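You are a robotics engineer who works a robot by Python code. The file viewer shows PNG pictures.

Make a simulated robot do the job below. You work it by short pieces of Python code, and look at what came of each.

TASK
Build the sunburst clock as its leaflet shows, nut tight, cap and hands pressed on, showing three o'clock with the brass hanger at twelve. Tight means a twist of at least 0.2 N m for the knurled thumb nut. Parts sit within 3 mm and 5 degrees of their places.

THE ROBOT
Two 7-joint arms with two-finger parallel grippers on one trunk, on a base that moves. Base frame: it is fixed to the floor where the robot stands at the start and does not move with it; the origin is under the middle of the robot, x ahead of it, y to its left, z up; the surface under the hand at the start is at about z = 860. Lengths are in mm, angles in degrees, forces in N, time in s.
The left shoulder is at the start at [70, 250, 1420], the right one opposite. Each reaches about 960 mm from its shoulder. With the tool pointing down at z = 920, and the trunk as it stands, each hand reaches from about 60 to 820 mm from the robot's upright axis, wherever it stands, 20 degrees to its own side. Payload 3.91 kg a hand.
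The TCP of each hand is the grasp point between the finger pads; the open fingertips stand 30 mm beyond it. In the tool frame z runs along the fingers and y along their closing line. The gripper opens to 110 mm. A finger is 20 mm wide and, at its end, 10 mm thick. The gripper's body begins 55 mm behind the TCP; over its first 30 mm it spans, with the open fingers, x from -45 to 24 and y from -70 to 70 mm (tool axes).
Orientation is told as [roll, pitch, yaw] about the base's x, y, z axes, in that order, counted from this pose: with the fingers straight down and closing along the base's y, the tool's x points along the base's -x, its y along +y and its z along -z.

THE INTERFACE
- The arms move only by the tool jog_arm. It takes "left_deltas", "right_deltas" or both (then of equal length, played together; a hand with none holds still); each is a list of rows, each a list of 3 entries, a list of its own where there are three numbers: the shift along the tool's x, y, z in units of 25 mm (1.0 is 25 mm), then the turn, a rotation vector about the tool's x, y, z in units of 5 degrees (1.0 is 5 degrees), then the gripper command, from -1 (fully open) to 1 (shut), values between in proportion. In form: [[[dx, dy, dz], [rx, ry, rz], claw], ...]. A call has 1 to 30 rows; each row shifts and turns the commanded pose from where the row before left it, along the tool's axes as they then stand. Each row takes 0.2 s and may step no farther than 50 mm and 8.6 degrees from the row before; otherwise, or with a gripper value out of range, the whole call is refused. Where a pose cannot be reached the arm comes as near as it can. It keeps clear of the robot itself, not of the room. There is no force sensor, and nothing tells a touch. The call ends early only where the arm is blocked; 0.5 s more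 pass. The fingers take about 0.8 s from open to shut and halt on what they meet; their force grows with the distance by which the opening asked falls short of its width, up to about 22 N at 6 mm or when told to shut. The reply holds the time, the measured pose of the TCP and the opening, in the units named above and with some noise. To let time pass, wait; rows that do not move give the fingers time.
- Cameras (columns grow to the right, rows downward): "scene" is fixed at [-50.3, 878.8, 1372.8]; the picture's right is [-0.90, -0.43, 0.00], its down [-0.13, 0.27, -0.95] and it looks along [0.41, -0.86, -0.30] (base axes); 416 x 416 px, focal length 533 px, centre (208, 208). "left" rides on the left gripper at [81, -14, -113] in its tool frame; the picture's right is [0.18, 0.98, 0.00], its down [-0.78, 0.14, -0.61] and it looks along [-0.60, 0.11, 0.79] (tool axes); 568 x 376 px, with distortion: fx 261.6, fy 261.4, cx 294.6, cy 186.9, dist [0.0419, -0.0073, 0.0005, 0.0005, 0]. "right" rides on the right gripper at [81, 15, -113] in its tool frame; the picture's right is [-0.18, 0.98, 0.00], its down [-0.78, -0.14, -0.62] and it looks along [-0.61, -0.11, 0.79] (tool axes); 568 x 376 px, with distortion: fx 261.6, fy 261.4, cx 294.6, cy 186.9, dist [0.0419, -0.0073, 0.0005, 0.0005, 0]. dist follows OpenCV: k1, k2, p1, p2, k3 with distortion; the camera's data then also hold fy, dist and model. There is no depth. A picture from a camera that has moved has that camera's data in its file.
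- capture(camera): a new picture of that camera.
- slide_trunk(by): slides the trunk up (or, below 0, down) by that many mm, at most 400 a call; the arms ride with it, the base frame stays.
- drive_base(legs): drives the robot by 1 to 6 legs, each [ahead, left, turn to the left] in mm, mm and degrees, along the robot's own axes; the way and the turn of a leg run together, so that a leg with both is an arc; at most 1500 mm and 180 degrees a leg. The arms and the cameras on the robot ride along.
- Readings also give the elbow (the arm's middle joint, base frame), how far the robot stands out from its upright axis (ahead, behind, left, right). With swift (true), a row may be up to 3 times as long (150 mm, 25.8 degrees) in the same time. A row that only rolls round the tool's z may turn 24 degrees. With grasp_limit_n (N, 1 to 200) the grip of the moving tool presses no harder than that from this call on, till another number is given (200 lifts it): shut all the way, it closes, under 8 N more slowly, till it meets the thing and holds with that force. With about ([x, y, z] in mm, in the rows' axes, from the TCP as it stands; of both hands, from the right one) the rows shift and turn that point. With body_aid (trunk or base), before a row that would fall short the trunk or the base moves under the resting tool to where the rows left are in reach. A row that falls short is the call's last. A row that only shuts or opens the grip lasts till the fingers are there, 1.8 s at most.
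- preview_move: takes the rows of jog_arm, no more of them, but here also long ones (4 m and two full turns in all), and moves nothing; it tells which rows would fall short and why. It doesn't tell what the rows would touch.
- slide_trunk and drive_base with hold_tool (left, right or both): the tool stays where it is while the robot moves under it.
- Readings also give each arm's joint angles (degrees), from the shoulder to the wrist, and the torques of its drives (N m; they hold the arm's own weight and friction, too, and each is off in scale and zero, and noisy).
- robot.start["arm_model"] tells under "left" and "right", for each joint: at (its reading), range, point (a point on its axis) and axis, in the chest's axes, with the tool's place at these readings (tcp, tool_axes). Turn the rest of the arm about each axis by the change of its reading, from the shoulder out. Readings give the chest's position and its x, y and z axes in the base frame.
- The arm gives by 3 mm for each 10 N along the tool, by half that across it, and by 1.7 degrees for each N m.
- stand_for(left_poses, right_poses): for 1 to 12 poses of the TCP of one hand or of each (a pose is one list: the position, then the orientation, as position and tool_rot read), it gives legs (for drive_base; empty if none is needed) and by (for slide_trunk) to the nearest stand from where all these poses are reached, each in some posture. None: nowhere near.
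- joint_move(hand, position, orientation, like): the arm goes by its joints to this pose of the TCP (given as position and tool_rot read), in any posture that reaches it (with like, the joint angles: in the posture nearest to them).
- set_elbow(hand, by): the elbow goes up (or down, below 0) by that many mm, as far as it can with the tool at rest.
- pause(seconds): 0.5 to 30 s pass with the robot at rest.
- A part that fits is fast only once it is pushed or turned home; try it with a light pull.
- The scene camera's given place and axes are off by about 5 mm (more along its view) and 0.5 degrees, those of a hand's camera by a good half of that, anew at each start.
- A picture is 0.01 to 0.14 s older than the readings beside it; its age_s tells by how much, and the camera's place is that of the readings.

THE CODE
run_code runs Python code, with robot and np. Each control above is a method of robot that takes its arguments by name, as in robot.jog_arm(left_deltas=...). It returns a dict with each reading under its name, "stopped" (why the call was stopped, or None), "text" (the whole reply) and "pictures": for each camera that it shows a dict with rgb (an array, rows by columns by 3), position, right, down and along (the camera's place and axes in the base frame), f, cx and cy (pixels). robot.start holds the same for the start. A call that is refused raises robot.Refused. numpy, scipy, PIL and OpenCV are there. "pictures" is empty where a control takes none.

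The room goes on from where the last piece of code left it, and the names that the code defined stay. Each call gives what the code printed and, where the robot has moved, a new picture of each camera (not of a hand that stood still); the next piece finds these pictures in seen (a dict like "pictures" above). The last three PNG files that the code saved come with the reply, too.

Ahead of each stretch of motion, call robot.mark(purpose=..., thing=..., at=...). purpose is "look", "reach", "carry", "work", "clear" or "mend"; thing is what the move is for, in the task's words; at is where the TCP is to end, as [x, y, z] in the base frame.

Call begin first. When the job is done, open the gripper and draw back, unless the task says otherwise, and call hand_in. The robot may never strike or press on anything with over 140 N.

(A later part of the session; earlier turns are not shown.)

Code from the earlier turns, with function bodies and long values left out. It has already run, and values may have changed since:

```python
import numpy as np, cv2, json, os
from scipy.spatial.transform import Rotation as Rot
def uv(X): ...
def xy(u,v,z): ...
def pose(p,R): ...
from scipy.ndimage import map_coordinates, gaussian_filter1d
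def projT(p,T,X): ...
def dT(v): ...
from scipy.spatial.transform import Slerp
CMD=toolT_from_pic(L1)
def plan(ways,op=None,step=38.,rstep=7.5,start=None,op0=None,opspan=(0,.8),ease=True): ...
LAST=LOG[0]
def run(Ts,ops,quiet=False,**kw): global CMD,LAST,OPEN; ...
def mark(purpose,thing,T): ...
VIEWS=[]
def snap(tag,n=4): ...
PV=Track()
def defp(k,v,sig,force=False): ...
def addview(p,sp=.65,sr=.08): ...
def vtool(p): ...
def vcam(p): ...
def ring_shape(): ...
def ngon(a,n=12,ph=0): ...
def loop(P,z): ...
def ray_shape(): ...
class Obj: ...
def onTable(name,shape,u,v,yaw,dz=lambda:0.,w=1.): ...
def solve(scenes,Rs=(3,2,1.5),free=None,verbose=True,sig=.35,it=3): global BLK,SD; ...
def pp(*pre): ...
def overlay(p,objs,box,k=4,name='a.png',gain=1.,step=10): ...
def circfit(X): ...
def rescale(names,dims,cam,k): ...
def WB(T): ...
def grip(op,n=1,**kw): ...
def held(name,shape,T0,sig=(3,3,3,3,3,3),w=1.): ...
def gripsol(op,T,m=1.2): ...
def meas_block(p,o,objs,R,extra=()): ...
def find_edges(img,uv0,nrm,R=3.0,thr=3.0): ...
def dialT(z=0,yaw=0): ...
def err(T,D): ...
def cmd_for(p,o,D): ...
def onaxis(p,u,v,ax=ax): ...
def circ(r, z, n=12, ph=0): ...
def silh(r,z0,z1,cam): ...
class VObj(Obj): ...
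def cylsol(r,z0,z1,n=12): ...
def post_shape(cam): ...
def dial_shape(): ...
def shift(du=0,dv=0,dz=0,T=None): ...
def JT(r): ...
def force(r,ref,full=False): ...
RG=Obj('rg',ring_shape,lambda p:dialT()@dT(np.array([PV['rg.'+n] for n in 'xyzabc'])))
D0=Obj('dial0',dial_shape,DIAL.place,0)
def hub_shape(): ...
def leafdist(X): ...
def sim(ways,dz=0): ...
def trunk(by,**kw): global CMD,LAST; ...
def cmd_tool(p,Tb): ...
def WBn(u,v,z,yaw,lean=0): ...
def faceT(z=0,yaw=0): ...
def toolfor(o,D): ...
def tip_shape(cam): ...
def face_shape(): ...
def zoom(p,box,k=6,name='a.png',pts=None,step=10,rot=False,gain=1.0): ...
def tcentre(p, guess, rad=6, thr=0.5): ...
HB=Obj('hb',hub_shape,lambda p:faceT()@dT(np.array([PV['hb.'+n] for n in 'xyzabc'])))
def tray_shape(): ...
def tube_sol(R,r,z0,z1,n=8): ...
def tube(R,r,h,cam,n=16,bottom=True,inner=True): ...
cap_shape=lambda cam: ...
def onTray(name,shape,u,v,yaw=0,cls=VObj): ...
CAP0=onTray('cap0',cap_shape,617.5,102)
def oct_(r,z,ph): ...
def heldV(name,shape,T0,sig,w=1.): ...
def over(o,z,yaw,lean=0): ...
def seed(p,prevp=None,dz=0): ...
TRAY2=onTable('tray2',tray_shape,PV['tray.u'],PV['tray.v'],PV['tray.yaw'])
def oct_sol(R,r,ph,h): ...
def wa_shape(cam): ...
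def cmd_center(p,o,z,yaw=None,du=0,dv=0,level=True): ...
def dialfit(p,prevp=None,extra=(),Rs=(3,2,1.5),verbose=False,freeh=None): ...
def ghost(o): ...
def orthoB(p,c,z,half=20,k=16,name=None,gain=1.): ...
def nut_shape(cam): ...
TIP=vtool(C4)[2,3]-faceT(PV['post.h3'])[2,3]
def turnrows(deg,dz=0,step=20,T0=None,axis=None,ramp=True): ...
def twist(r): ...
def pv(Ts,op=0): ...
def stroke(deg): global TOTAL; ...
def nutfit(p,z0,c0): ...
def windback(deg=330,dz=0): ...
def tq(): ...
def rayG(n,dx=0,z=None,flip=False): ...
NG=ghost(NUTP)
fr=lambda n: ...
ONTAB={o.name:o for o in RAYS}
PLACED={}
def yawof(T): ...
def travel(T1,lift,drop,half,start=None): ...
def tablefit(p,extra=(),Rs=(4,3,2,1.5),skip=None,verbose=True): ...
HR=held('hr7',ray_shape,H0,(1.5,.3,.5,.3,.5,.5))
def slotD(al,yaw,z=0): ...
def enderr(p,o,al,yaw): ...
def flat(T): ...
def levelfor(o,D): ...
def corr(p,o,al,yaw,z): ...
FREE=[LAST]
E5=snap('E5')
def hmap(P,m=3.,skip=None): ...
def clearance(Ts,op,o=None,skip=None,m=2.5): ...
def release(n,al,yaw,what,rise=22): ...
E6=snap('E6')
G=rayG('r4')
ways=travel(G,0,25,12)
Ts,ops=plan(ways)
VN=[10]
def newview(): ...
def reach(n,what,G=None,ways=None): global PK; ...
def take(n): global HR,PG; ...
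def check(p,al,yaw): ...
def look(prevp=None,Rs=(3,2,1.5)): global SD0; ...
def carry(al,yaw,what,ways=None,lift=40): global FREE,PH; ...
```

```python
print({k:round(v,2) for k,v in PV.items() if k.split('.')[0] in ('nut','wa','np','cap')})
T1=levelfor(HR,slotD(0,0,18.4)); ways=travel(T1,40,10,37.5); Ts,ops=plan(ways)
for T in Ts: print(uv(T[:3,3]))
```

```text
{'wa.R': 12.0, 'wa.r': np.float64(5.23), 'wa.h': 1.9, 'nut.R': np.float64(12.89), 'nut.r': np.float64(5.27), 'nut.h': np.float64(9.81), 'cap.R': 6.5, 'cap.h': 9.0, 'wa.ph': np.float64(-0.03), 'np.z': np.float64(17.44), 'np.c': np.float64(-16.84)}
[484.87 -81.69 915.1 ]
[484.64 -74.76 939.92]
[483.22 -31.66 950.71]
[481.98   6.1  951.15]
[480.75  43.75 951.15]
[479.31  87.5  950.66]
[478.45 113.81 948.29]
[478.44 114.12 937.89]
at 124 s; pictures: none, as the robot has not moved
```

```python
def hmap(P,m=3.,skip=None):
    c=faceT()[:3,3]; zf=c[2]; r=np.linalg.norm(P[:,:2]-c[:2],axis=1); h=np.full(len(P),PV['zt'])
    for cond,z in [(r<128+m,PV['zt']+14),(r<106+m,zf+15.6),(r<87-m,zf),(r<29+m,zf+15.8),(r<13.3+m,zf+27.5),(r<5+m,zf+53.5)]: h[cond]=z
    for n,o in list(ONTAB.items())+list(PLACED.items()):
        if n==skip: continue
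        T=o.place(None); Q=(P-T[:3,3])@T[:3,:3]; k=(abs(Q[:,0])<37.5+m)&(abs(Q[:,1])<2.8+m); h[k]=np.maximum(h[k],T[2,3]+15.3)
    return h
def carry(al,yaw,what,ways=None,lift=40):
    global PH,FREE
    T1=levelfor(HR,slotD(al,yaw,18.4)); ways=travel(T1,lift,10,37.5) if ways is None else ways
    Ts,ops=plan(ways[:-1]+[shift(0,0,2.5,T1)],step=33); Ts.append(T1); ops.append(0); t=pv(Ts,0); c=clearance(Ts,5.5,HR)
    print(len(Ts),t,c); assert 'every row' in t and c[0]>3
    mark('carry',what,shift(0,0,-18.4,T1)); run(Ts,ops,quiet=True); FREE=[LAST]; print('t',LAST['time'],'open',LAST['left_opening'],'q',LAST['left_joint angles'])
    PH=look(None,(5,3,2,1.5)); check(PH,al,yaw)
carry(0,0,'red ray')
overlay(PH,[HR,RG,HB,PLACED['r7']],(130,50,370,240),5,'a.png')
```

```text
10 every row is in reach [  7.2 478.5 113.7 942.6]
t 126.5 open 4.9 q [73.4, 12.3, -122.7, 111.8, -121.5, 65.0, -68.5]
F13 tool-cmd [0.02 0.27 0.54] rot [-0.12  0.11  0.02]
F13/hb n194 r0.14  F13/rg n475 r0.23  F13/face n164 r0.40  F13/pr7 n166 r0.36
   held [ 0.04  0.01  0.02  0.01  0.03 -0.  ] actual-cmd [-1.06 -0.36  0.4 ] sd [0.04 0.04 0.05]
   ray vs slot: along -1.04 | hub end lat -0.18 z 18.75 | ring end lat -0.19 z 18.87 | rot [ 0.28 -0.09 -0.01]
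at 126 s; pictures: scene, left, a.png
```

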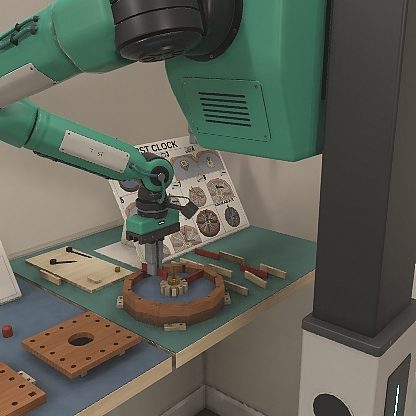

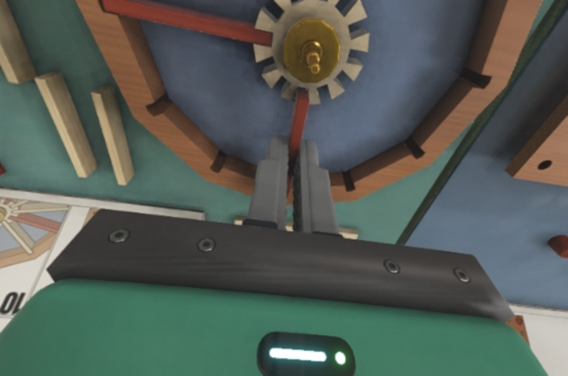

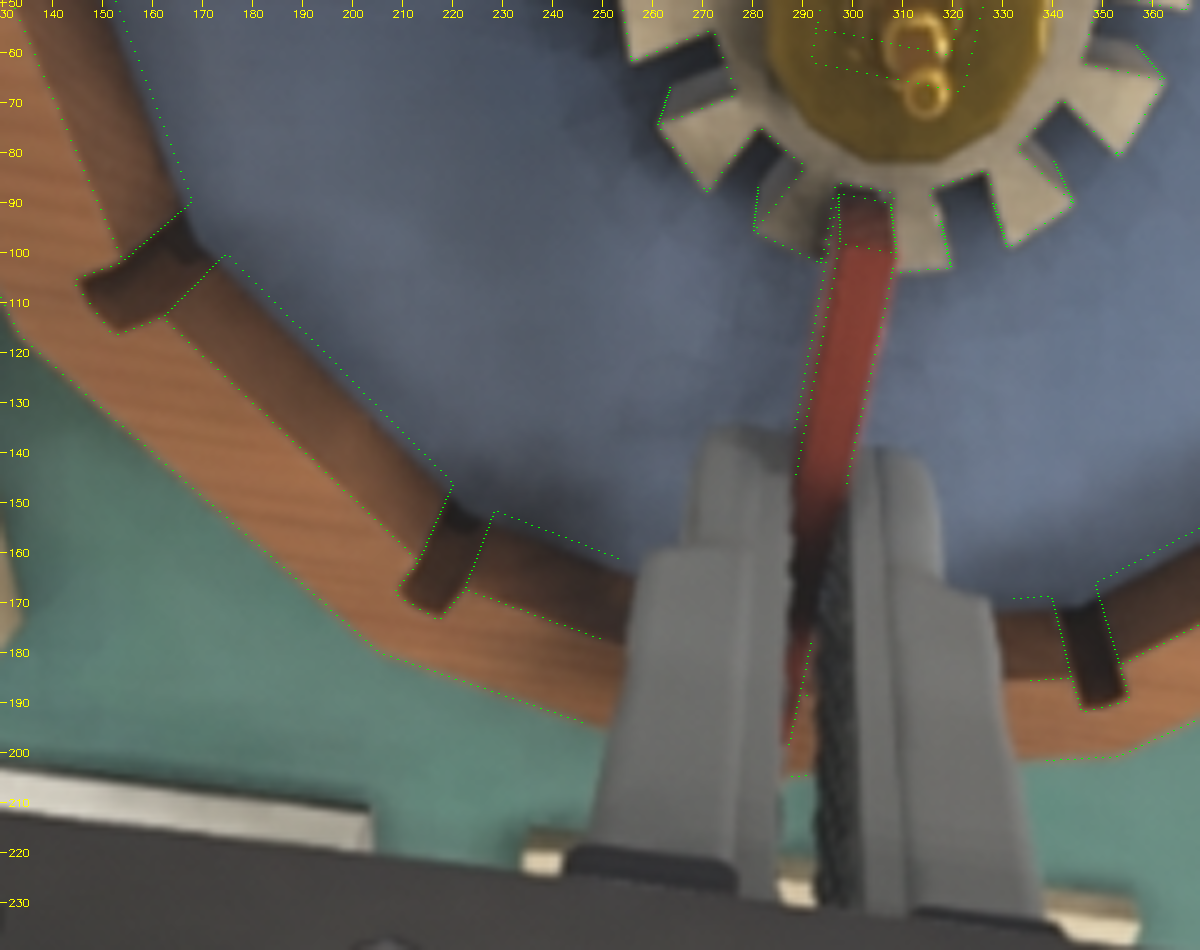

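```python
def insert(al,yaw):
    global PI,PS
    T=corr(PH,HR,al,yaw,12.7); h=CMD[2,3]-T[2,3]
    run([shift(0,0,h*.88,T),shift(0,0,h*.62,T),shift(0,0,h*.29,T),T],[0]*4,quiet=True); f=force(LAST,FREE)[0]; ref=LAST
    PI=look(PH); E=check(PI,al,yaw); print('   force',f)
    assert f[2]<4.5 and E[2,3]<13.6 and abs(PV[HR.name+'.b'])<.5 and abs(PV[HR.name+'.x'])<.6
    T=shift(0,0,-E[2,3]-.8)
    run([shift(0,0,8.5,T),shift(0,0,3.5,T),shift(0,0,.8,T),T],[0]*4,quiet=True); f=force(LAST,[ref])[0]
    PS=look(PI); E=check(PS,al,yaw); print('t',LAST['time'],'   force',f); assert E[2,3]<.5
insert(0,0)
overlay(PS,[HR,RG,HB,PLACED['r7']],(130,20,370,240),5,'a.png')
```

```text
F14 tool-cmd [ 0.39 -0.25 -0.  ] rot [-0.11  0.08 -0.03]
F14/hb n202 r0.12  F14/rg n491 r0.22  F14/face n170 r0.47  F14/pr7 n161 r0.49
   held [ 0.08  0.04  0.02 -0.01  0.05 -0.05] actual-cmd [-0.44 -0.6   0.51] sd [0.03 0.03 0.05]
   ray vs slot: along 0.61 | hub end lat -0.14 z 12.81 | ring end lat -0.20 z 12.81 | rot [ 0.34  0.   -0.04]
   force [-0.18  0.23  0.1 ]
F15 tool-cmd [-0.99  0.3   1.11] rot [-0.15  0.03 -0.02]
F15/hb n239 r0.16  F15/rg n526 r0.27  F15/face n184 r0.45  F15/pr7 n195 r0.52
   held [-0.54  0.07 -0.09 -0.07 -0.24 -0.06] actual-cmd [-1.25 -0.39  1.28] sd [0.02 0.02 0.04]
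   ray vs slot: along -0.81 | hub end lat 0.10 z -0.33 | ring end lat -0.07 z 0.05 | rot [ 0.18 -0.29 -0.13]
t 128.4    force [-0.34  0.83  4.36]
at 128 s; pictures: scene, left, a.png
```

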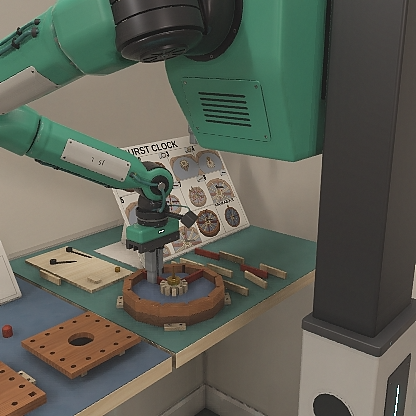

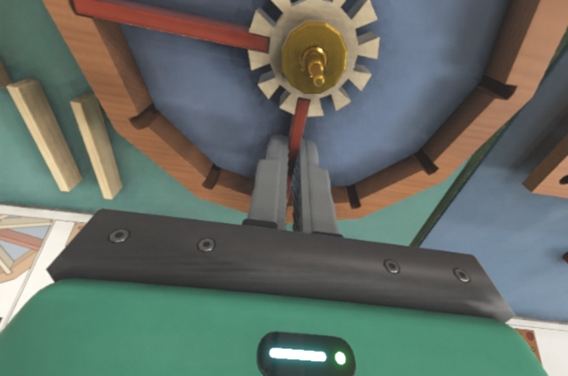

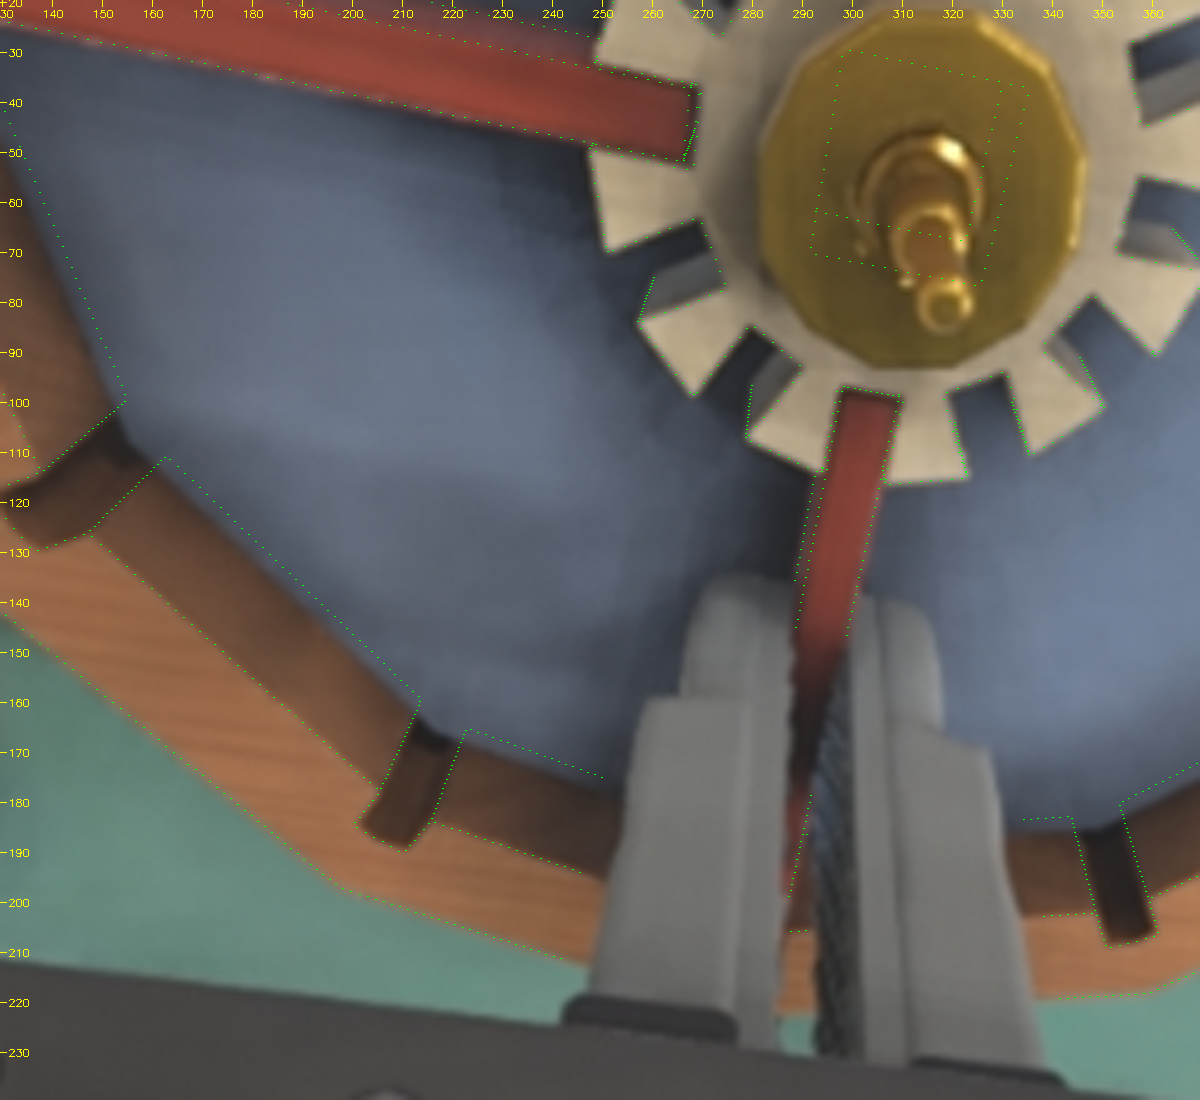

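```python
release('r4',0,0,'red ray'); HR=None
reach('r9','red ray')
take('r9'); carry(180,0,'red ray')
overlay(PH,[HR,RG,HB]+list(PLACED.values()),(180,50,420,240),5,'a.png')
```

```text
t 129.8 open 13.2
9 every row is in reach [  8.1 478.7 112.7 940.5]
t 132.7 q [54.3, -17.2, -116.5, 84.4, -124.0, 75.0, -64.6]
F16 tool-cmd [ 1.54 -0.21  0.81] rot [-0.09 -0.1   0.05]
F16/r6 n9 r0.46  F16/r8 n184 r0.44  F16/r9 n123 r0.59  F16/r10 n171 r0.28  F16/r11 n162 r0.55  F16/rg n148 r0.17  F16/hb n39 r0.30  F16/pr7 n71 r0.31  F16/pr4 n35 r0.55
    F16 actual-cmd [ 0.45  0.03 -0.44] sd [0.05 0.04 0.09]
   ray in tool [ 0.56 -0.17 34.21]
t 133.3 open 5.1
F17 tool-cmd [1.58 0.02 1.06] rot [-0.17 -0.06  0.05]
    F17 actual-cmd [ 0.53  0.25 -0.17] sd [0.05 0.04 0.1 ]
   in tool [ 0.6  -0.42 34.47] [-0.31  0.11 -0.04]
11 every row is in reach [  7.2 365.4 113.9 942.8]
t 136.0 open 5.1 q [62.5, 11.0, -122.2, 121.7, -133.8, 76.9, -55.8]
F18 tool-cmd [-0.77 -0.33  0.68] rot [-0.08  0.18 -0.13]
F18/hb n4 r0.61  F18/rg n509 r0.29  F18/face n56 r0.74  F18/pr7 n106 r0.55
   held [ 0.03 -0.04  0.02  0.02  0.07  0.06] actual-cmd [-0.83  0.34  0.95] sd [0.05 0.07 0.07]
   ray vs slot: along -0.86 | hub end lat 0.49 z 19.19 | ring end lat 0.38 z 19.54 | rot [0.23 0.27 0.08]
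at 136 s; pictures: scene, left, a.png
```

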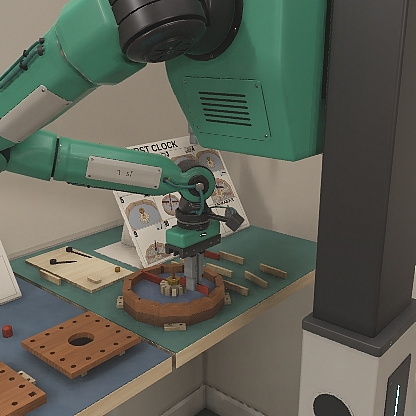

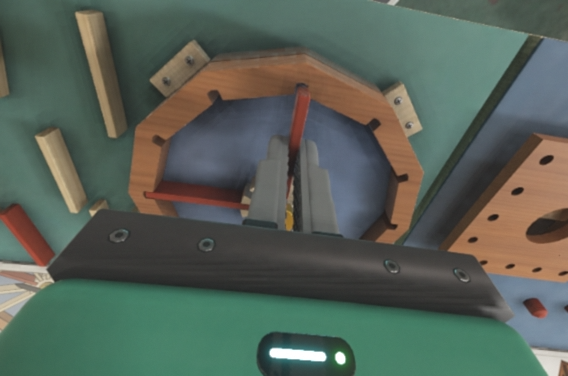

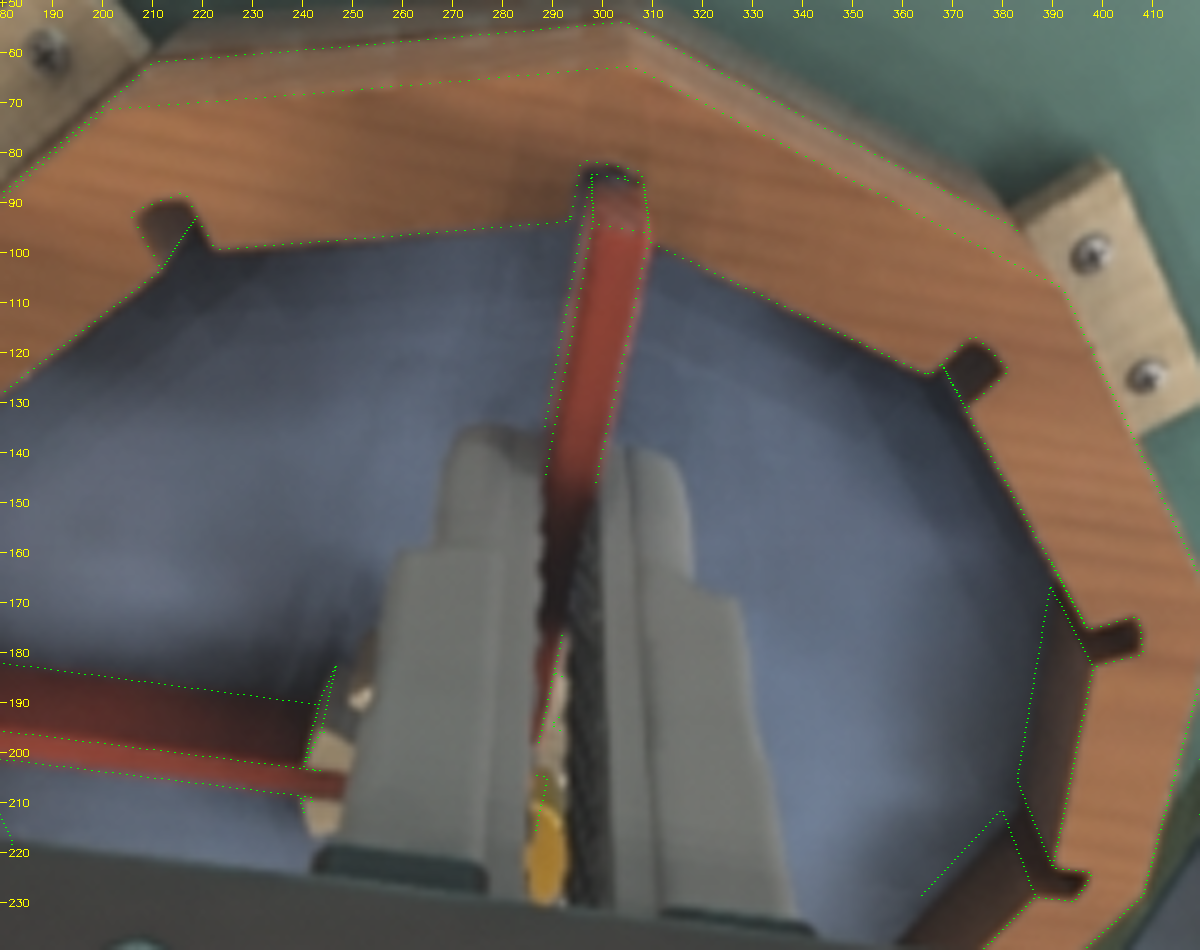

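```python
insert(180,0)
overlay(PS,[HR,RG,HB]+list(PLACED.values()),(180,50,420,240),5,'a.png')
```

```text
F19 tool-cmd [-0.2   0.48  0.79] rot [-0.14  0.22 -0.08]
F19/rg n539 r0.27  F19/face n51 r0.51  F19/pr7 n103 r0.54
   held [ 0.17 -0.01  0.06 -0.02  0.16 -0.03] actual-cmd [-1.03  0.15  0.79] sd [0.05 0.06 0.07]
   ray vs slot: along -0.09 | hub end lat -0.15 z 12.32 | ring end lat -0.16 z 12.85 | rot [0.23 0.4  0.01]
   force [-1.04  0.91  1.87]
F20 tool-cmd [-0.82 -0.1   1.99] rot [-0.21  0.06 -0.18]
F20/rg n541 r0.27  F20/face n45 r0.40  F20/pr7 n33 r0.88
   held [ 0.51  0.05  0.13 -0.06  0.26 -0.07] actual-cmd [-1.13  0.05  1.44] sd [0.04 0.05 0.07]
   ray vs slot: along 0.22 | hub end lat -0.16 z -0.35 | ring end lat -0.20 z 0.18 | rot [0.23 0.41 0.03]
t 138.1    force [1.27 0.8  3.38]
at 138 s; pictures: scene, left, a.png
```

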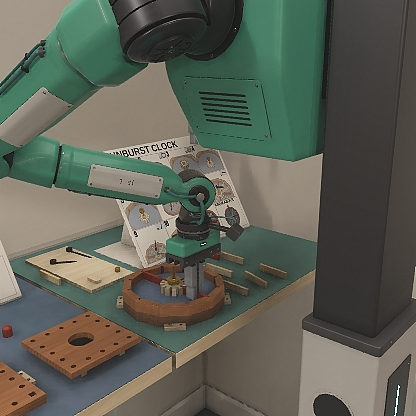

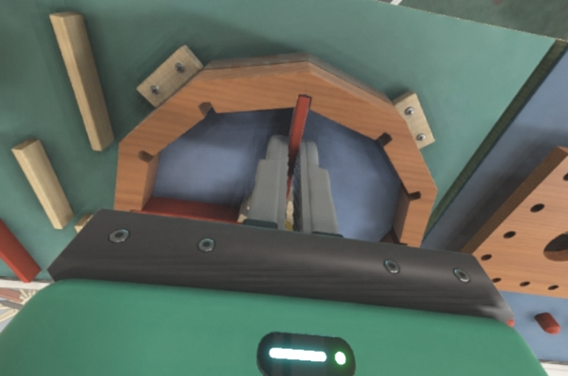

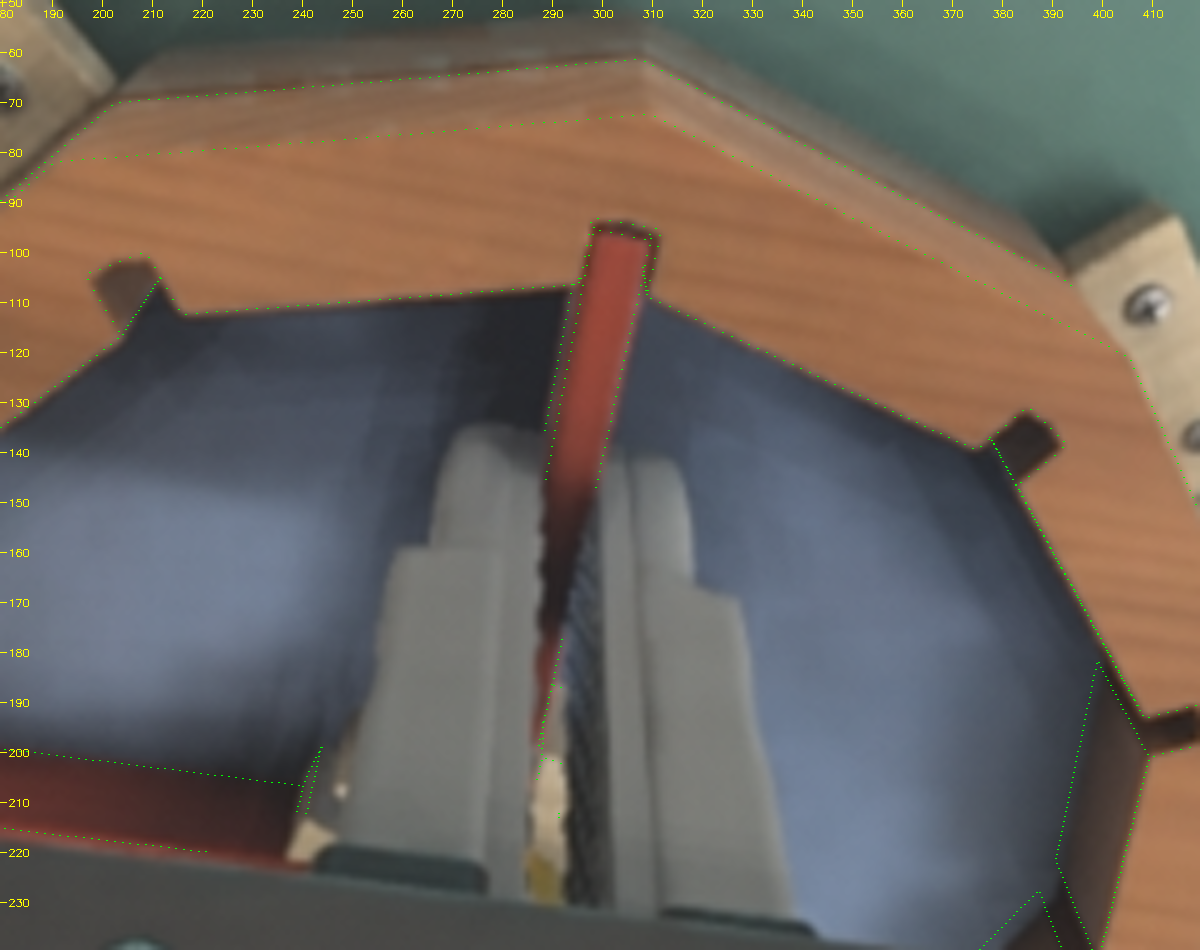

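```python
def shaftgap(Ts,op,o=None):
    A=[CMD]+list(Ts); n=len(A); P=np.array([uv(a[:3,3]) for a in A]); Y=np.unwrap(np.radians([yawof(a) for a in A]))
    t=np.arange(-1,n+1,.1); F=np.stack([np.interp(t,np.arange(n),x) for x in list(P.T)+[Y]],1); c=faceT()[:3,3]; best=99
    tips=np.array([[x,g*(op/2+y),TIP] for x in(-10,-5,0,5,10) for y in(0,5,12) for g in(-1,1)])
    if o is not None: tips=np.vstack([tips,[(o.rel()@[x,y,0,1])[:3] for x in np.linspace(-37.5,37.5,26) for y in(-2.8,2.8)]])
    for G in (F,gaussian_filter1d(F,5,axis=0,mode='nearest')):
        for q in G:
            T=WBn(q[0],q[1],q[2],np.degrees(q[3])); X=tips@T[:3,:3].T+T[:3,3]; k=X[:,2]<c[2]+53.5+8
            if k.any(): best=min(best,np.linalg.norm(X[k,:2]-c[:2],axis=1).min())
    return best
def travel2(T1,lift,drop,op,o=None):
    """as travel, but bowed round the shaft where a small bow does it"""
    T0=CMD; a=uv(T0[:3,3]); b=uv(T1[:3,3]); c=faceT()[:3,3]; d=(b-a)[:2]; L=np.linalg.norm(d); d/=L; nrm=np.array([-d[1],d[0]])
    S=Slerp([0,1],Rot.from_matrix([T0[:3,:3],T1[:3,:3]])); A=shift(0,0,lift,T0); B=shift(0,0,drop,T1); zlow=c[2]+16+TIP+18
    fc=float(np.clip((c[:2]-a[:2])@d/L,.25,.8))
    for bow in (0,6,-6,12,-12,18,-18,24,-24,30,-30,36,-36,44,-44):
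        fs=(.3,.7) if bow==0 else ((.3,fc) if fc>.5 else (fc,.7))
        M=[pose(xy(*(a[:2]+d*L*f+nrm*bow*min(f/fc,(1-f)/(1-fc))),zlow),S(f).as_matrix()) for f in fs]
        ways=([A] if lift else [])+M+[B,T1]
        if shaftgap(plan(ways,step=33)[0],op,o)>16: print('   bow',bow); return ways
    print('   high'); return travel(T1,lift,drop,37.5 if o else 12)
def reach(n,what,G=None,ways=None):
    global PK
    G=rayG(n) if G is None else G; ways=travel2(G,0,25,13) if ways is None else ways
    Ts,ops=plan(ways[:-1]+[shift(0,0,3,G)],step=35); Ts.append(G); ops.append(13); t=pv(Ts,13); c=clearance(Ts,13,skip=n)
    print(len(Ts),t,c); assert 'every row' in t and c[0]>3
    mark('reach',what,G); run(Ts,ops,quiet=True); print('t',LAST['time'],'q',LAST['left_joint angles'])
    PK=newview(); addview(PK); seed(PK); tablefit(PK,Rs=(4,3,2,1.5))
    x=(np.linalg.inv(vtool(PK))@ONTAB[n].place(PK))[:3,3]; print('   ray in tool',x); assert abs(x[1])<2.2 and 33<x[2]<36.5
def carry(al,yaw,what,ways=None,lift=40):
    global PH,FREE
    T1=levelfor(HR,slotD(al,yaw,18.2)); ways=travel2(T1,lift,10,5.5,HR) if ways is None else ways
    Ts,ops=plan(ways[:-1]+[shift(0,0,2.5,T1)],step=33); Ts.append(T1); ops.append(0); t=pv(Ts,0); c=clearance(Ts,5.5,HR)
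    print(len(Ts),t,c,shaftgap(Ts,5.5,HR)); assert 'every row' in t and c[0]>3
    mark('carry',what,shift(0,0,-18.2,T1)); run(Ts,ops,quiet=True); FREE=[LAST]; print('t',LAST['time'],'open',LAST['left_opening'],'q',LAST['left_joint angles'])
    PH=look(None,(5,3,2,1.5)); check(PH,al,yaw)
release('r9',180,0,'red ray'); HR=None
reach('r3','red ray')
take('r3')
T1=levelfor(HR,slotD(90,90,18.2)); ways=travel2(T1,40,10,5.5,HR)
for w in ways: print(uv(w[:3,3]),round(yawof(w),1))
sim(ways)
```

```text
t 139.4 open 12.8
   bow 0
12 every row is in reach [  7.9 367.  112.7 940.4]
t 142.2 q [59.6, -16.3, -110.9, 67.0, -114.1, 69.5, -82.3]
F21 tool-cmd [ 0.14  0.24 -0.29] rot [-0.19 -0.01  0.22]
F21/r1 n174 r0.27  F21/r2 n172 r0.26  F21/r3 n121 r0.67  F21/r5 n162 r0.43  F21/r6 n168 r0.30  F21/r12 n24 r0.23
    F21 actual-cmd [-0.57 -0.17 -0.55] sd [0.06 0.05 0.11]
   ray in tool [-0.6   0.05 34.1 ]
t 142.8 open 4.7
F22 tool-cmd [ 0.95  0.18 -0.29] rot [-0.25  0.07 -0.29]
    F22 actual-cmd [-0.25 -0.21 -0.75] sd [0.06 0.06 0.14]
   in tool [-0.33  0.08 33.9 ] [-0.19 -0.1  -0.32]
   bow -44
[ 530.54 -116.98  932.52] 4.7
[513.52 -24.69 951.15] 30.2
[485.15 129.12 951.15] 72.7
[422.31 171.32 947.4 ] 89.7
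[422.31 171.32 937.4 ] 89.7
 sim [  63.  -15. -109.   71. -112.   72.  -81.] 0.0 elbow [ 540.  234. 1241.] wrist [ 531. -117. 1123.] forearm to leaflets [178. 320.] wrist [ 83. 455.]
 sim [  64.   -1. -107.   92. -118.   76.  -50.] 0.0 elbow [ 559.  330. 1239.] wrist [ 514.  -25. 1141.] forearm to leaflets [202. 293.] wrist [107. 382.]
 sim [  59.   22. -104.  113. -128.   80.   -9.] 0.0 elbow [ 524.  489. 1220.] wrist [ 485.  129. 1141.] forearm to leaflets [241. 312.] wrist [155. 279.]
 sim [  52.   29. -105.  123. -136.   83.   12.] 0.0 elbow [ 485.  532. 1195.] wrist [ 422.  171. 1137.] forearm to leaflets [305. 336.] wrist [222. 304.]
 sim [  51.   28. -106.  122. -137.   82.   11.] 0.0 elbow [ 483.  531. 1192.] wrist [ 422.  171. 1127.] forearm to leaflets [301. 336.] wrist [218. 301.]
at 143 s; pictures: scene, left
```

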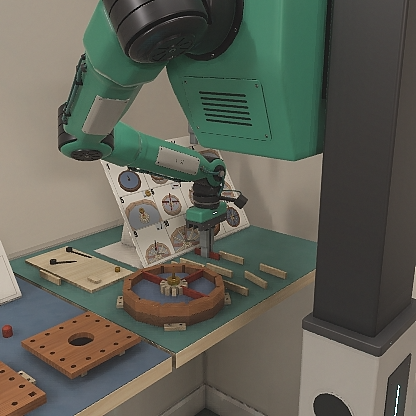

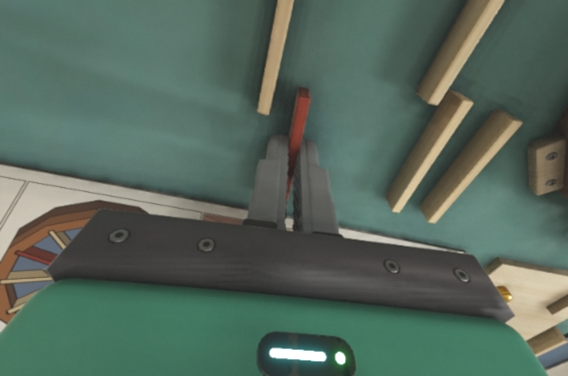

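```python
carry(90,90,'red ray',ways)
E=np.linalg.inv(slotD(90,90))@HR.place(PH); assert abs(err(HR.place(PH),slotD(90,90))[5])<.35 and E[2,3]>16.5
insert(90,90)
overlay(PS,[HR,RG,HB]+list(PLACED.values()),(180,10,420,240),5,'a.png')
```

```text
16 every row is in reach [  6.4 422.5 171.2 941.5] 16.077119334018008
t 146.4 open 4.7 q [50.8, 28.5, -105.2, 122.4, -137.9, 83.2, 11.5]
F23 tool-cmd [-0.46  1.44 -0.33] rot [-0.07  0.02  0.11]
F23/hb n187 r0.18  F23/rg n467 r0.17  F23/face n128 r0.52  F23/pr4 n148 r0.72  F23/pr9 n161 r0.45
   held [-0.03 -0.03 -0.01  0.02  0.09  0.06] actual-cmd [-0.02  0.14  0.3 ] sd [0.04 0.04 0.05]
   ray vs slot: along 0.18 | hub end lat 0.14 z 18.40 | ring end lat -0.01 z 18.58 | rot [ 0.16 -0.14 -0.11]
F24 tool-cmd [0.55 0.58 0.37] rot [-0.16  0.    0.15]
F24/hb n199 r0.18  F24/rg n484 r0.17  F24/face n134 r0.48  F24/pr4 n163 r0.86  F24/pr9 n168 r0.52
   held [-0.03 -0.03  0.01  0.01  0.08 -0.02] actual-cmd [ 0.31 -0.    0.2 ] sd [0.03 0.03 0.05]
   ray vs slot: along -0.15 | hub end lat -0.16 z 12.52 | ring end lat -0.45 z 12.69 | rot [ 0.2  -0.13 -0.22]
   force [-0.41 -0.73  0.06]
F25 tool-cmd [0.61 0.29 0.68] rot [-0.11  0.07  0.19]
F25/hb n232 r0.17  F25/rg n519 r0.20  F25/face n143 r0.46  F25/pr4 n187 r1.05  F25/pr9 n180 r0.46
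   held [-0.52 -0.02 -0.1  -0.02 -0.25  0.04] actual-cmd [0.32 0.05 0.99] sd [0.02 0.02 0.04]
   ray vs slot: along -0.63 | hub end lat -0.20 z -0.36 | ring end lat -0.39 z 0.13 | rot [ 0.19 -0.37 -0.14]
t 148.7    force [-0.54 -0.53  0.21]
at 149 s; pictures: scene, left, a.png
```

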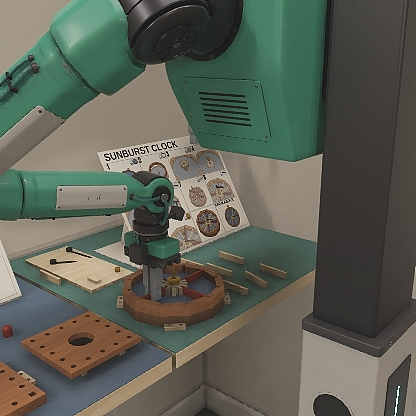

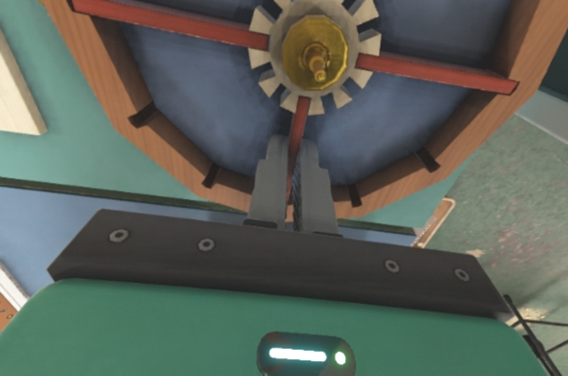

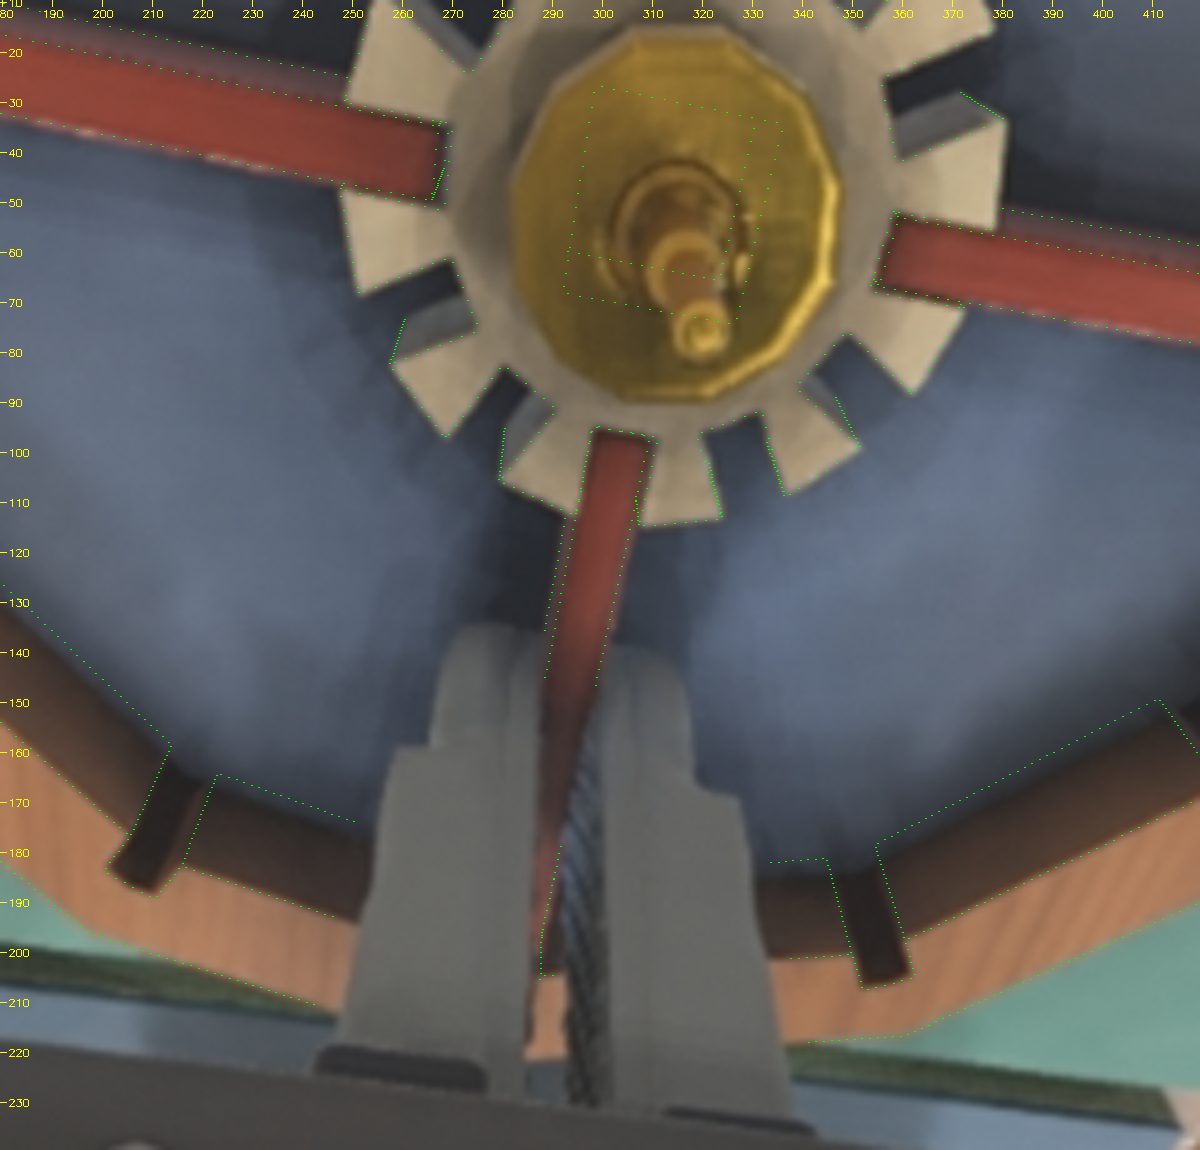

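```python
pp('r12','tray2','tray.')
Tt=TRAY2.place(None); Q=np.linalg.inv(Tt)@ONTAB['r12'].place(None); print(Q[:3,3])
G=rayG('r12'); sim([shift(0,0,22),shift(0,0,60,G),G])
for p in VIEWS:
    T=vcam(p) if p['tag']+'.x' in PV else None
    if T is None: continue
    X=ONTAB['r12'].place(None)[:3,3]; q=projT(p,T,X[None])[0]
    if 0<q[0]<568 and 0<q[1]<215: print(p['tag'],q.round(0),round(np.linalg.norm(X-T[:3,3])))
```

```text
tray.L=260.07(0.00)  tray.W=123.74(0.00)  tray.h=7.56(0.00)  tray.u=715.06(0.00)  tray.v=141.61(0.00)  tray.yaw=-0.03(0.00)  r12.u=708.72(0.00)  r12.v=221.19(0.00)  r12.yaw=0.18(0.00)  tray2.u=715.01(0.00)  tray2.v=139.90(0.00)  tray2.yaw=0.46(0.00)
[-5.63 81.34  0.  ]
 sim [  51.   28. -105.  122. -137.   83.   11.] 0.0 elbow [ 480.  532. 1189.] wrist [ 422.  171. 1130.] forearm to leaflets [302. 337.] wrist [219. 302.]
 sim [  75.   25. -110.   85. -103.   63. -114.] 0.0 elbow [ 558.  512. 1316.] wrist [ 709.  221. 1143.] forearm to leaflets [176. 144.] wrist [173.  88.]
 sim [  70.   22. -112.   78. -105.   58. -116.] 0.0 elbow [ 554.  493. 1281.] wrist [ 709.  221. 1083.] forearm to leaflets [173. 121.] wrist [173.  86.]
C1 [193.  72.] 203
C2 [171.  90.] 168
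C3 [171.  91.] 168
C5 [178.  72.] 181
C6 [167.  81.] 167
C7 [175.  74.] 178
E0 [471. 209.] 449
at 149 s; pictures: none, as the robot has not moved
```

```python
OPR=12.
def release(n,al,yaw,what,rise=22):
    T=shift(0,0,rise); mark('clear',what,T)
    run([CMD.copy(),shift(0,0,rise*.3),shift(0,0,rise*.8),T],[OPR]*4,quiet=True)
    D=slotD(al,yaw); nm='p'+n
    for k,sg in zip('xyzabc',(1,.5,1,1,1,.6)): defp(nm+'.'+k,0,sg,True)
    PLACED[n]=Obj(nm,ray_shape,lambda p:D@dT(np.array([PV[nm+'.'+k] for k in 'xyzabc']))); print('t',LAST['time'],'open',LAST['left_opening'])
def reach(n,what,G=None,ways=None):
    global PK
    G=rayG(n) if G is None else G; ways=travel2(G,0,25,OPR) if ways is None else ways
    Ts,ops=plan(ways[:-1]+[shift(0,0,3,G)],step=35); Ts.append(G); ops.append(OPR); t=pv(Ts,OPR); c=clearance(Ts,OPR,skip=n)
    print(len(Ts),t,c); assert 'every row' in t and c[0]>3
    mark('reach',what,G); run(Ts,ops,quiet=True); print('t',LAST['time'],'q',LAST['left_joint angles'])
    PK=newview(); addview(PK); seed(PK); tablefit(PK,Rs=(4,3,2,1.5))
    x=(np.linalg.inv(vtool(PK))@ONTAB[n].place(PK))[:3,3]; print('   ray in tool',x); assert abs(x[1])<2.2 and 33<x[2]<36.5
release('r3',90,90,'red ray'); HR=None
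G=rayG('r12'); Gh=shift(0,0,17,G); ways=travel2(Gh,0,14,OPR)
for w in ways: print(uv(w[:3,3]),round(yawof(w),1))
Ts,ops=plan(ways,step=35); t=pv(Ts,OPR); c=clearance(Ts,OPR,skip='r12'); print(len(Ts),t,c); assert 'every row' in t and c[0]>3
mark('reach','pale ray',G); run(Ts,ops)
PK=newview(); addview(PK); seed(PK); tg=PK['tag']+'.'
solve([(PK,[ONTAB['r12'],TRAY2,CAP0])],(5,3,2,1.5),free=lambda n:n.startswith(tg))
print(vtool(PK)[:3,3]-uv(CMD[:3,3]),(np.linalg.inv(vtool(PK))@ONTAB['r12'].place(PK))[:3,3])
overlay(PK,[ONTAB['r12'],TRAY2,CAP0],(0,0,420,260),3,'a.png')
```

```text
t 150.9 open 11.9
   bow 0
[508.29 186.15 951.15] 62.8
[622.82 206.17 951.15] 27.0
[708.72 221.19 923.52] 0.2
[708.72 221.19 909.52] 0.2
14 every row is in reach [  7.9 423.1 171.3 940.3]
t 154.2 cmd uv [708.72 221.19 909.52] rpy [  0.     0.   -15.32] open 11.9
   read-cmd [-0.66 -1.17  0.18] cam-cmd [-0.66 -1.17  0.18] rot [-0.2   0.2  -0.12]
   q [70.1, 23.9, -109.7, 81.8, -106.3, 61.0, -114.4] tau [25.34, 1.61, 8.66, 2.49, 0.2, 0.3, -0.06] elbow [ 554.  503. 1286.] chest z 1419.1
F26 tool-cmd [-0.62 -0.62 -0.33] rot [-0.23  0.24 -0.1 ]
F26/r12 n98 r0.38  F26/tray2 n174 r0.12
[-1.07 -0.81 -0.56] [-1.3   0.59 51.08]
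at 154 s; pictures: scene, left, a.png
```

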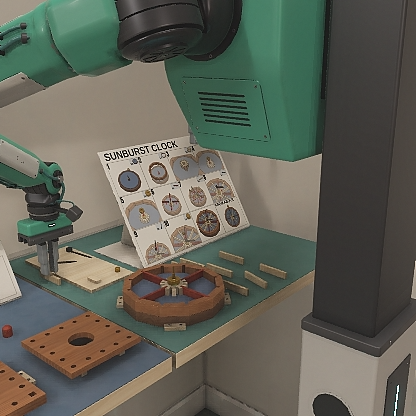

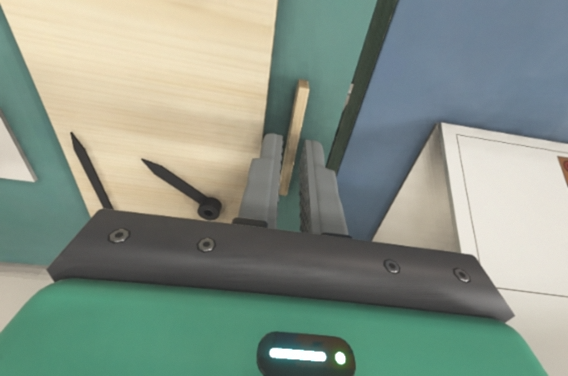

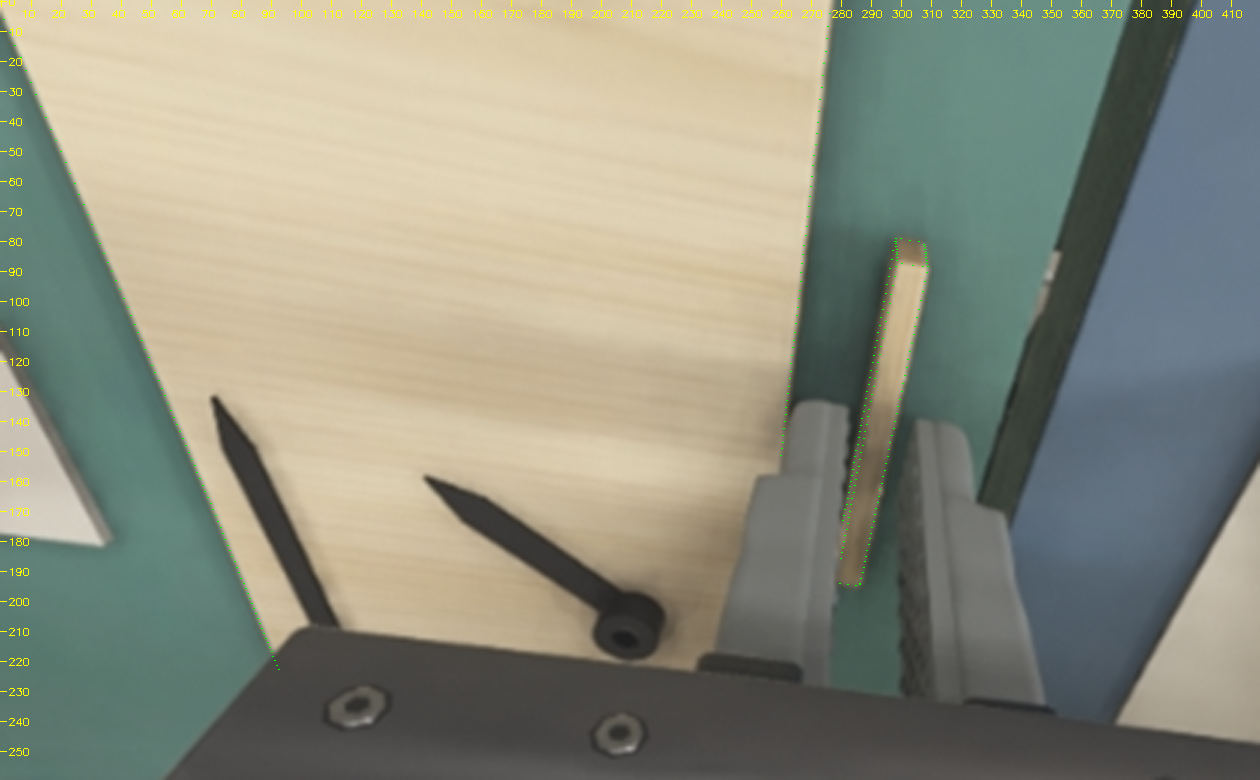

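```python
HV1=PK
T=shift(1.2,.8,-16.6); run([shift(0,0,12,T),shift(0,0,5,T),shift(0,0,1,T),T],[OPR]*4,quiet=True)
PK=newview(); addview(PK); seed(PK,HV1); tg=PK['tag']+'.'; HV2=PK
solve([(PK,[ONTAB['r12'],TRAY2])],(3,2,1.5),free=lambda n:n.startswith(tg))
H=np.linalg.inv(vtool(PK))@ONTAB['r12'].place(PK); print(vtool(PK)[:3,3]-uv(CMD[:3,3]),H[:3,3]); assert abs(H[1,3])<2 and 33<H[2,3]<36.5
grip(0,quiet=True); print('t',LAST['time'],'open',LAST['left_opening']); assert 4<LAST['left_opening']<6
PG=newview(); addview(PG); seed(PG,PK); tg=PG['tag']+'.'; HV3=PG
solve([(PG,[ONTAB['r12'],TRAY2])],(3,2,1.5),free=lambda n:n.startswith(tg))
H=np.linalg.inv(vtool(PG))@ONTAB['r12'].place(PG); print(H[:3,3],np.degrees(Rot.from_matrix(np.diag([-1.,1,-1])@H[:3,:3]).as_rotvec()))
H[1,3]=-.05; b=np.degrees(Rot.from_matrix(np.diag([-1.,1,-1])@H[:3,:3]).as_rotvec())[1]
H[:3,:3]=np.diag([-1.,1,-1])@Rot.from_euler('y',b,degrees=True).as_matrix()
HR=held('hr12',ray_shape,H,(.35,.15,.2,.15,.25,.2)); del ONTAB['r12']
carry(60,60,'pale ray',lift=30)
overlay(PH,[HR,RG,HB]+list(PLACED.values()),(180,10,420,240),5,'a.png')
```

```text
F27 tool-cmd [0.27 0.68 0.28] rot [-0.21  0.19 -0.08]
F27/r12 n93 r0.29  F27/tray2 n150 r0.09
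[-0.72 -0.35 -0.28] [ 0.36 -0.57 34.77]
t 155.9 open 4.9
F28 tool-cmd [-0.81 -0.25 -0.54] rot [ 0.11 -0.17 -0.03]
F28/r12 n47 r0.18  F28/tray2 n149 r0.21
[ 0.54  0.07 34.05] [ 0.1   0.15 -0.04]
   bow 0
12 every row is in reach [  6.6 451.6 164.5 941.6] 20.38609702281164
t 158.6 open 4.9 q [57.4, 26.2, -108.8, 119.0, -132.6, 78.5, -17.8]
F29 tool-cmd [-0.68 -0.38 -0.01] rot [-0.19  0.02  0.03]
F29/hb n184 r0.20  F29/rg n471 r0.24  F29/face n145 r0.53  F29/pr4 n152 r0.82  F29/pr9 n58 r0.43  F29/pr3 n92 r0.59
   held [ 0.04  0.08  0.02 -0.07 -0.   -0.07] actual-cmd [-0.64 -0.83 -0.17] sd [0.04 0.04 0.05]
   ray vs slot: along -1.00 | hub end lat 0.44 z 18.15 | ring end lat 0.42 z 17.97 | rot [ 0.29  0.14 -0.01]
at 159 s; pictures: scene, left, a.png
```

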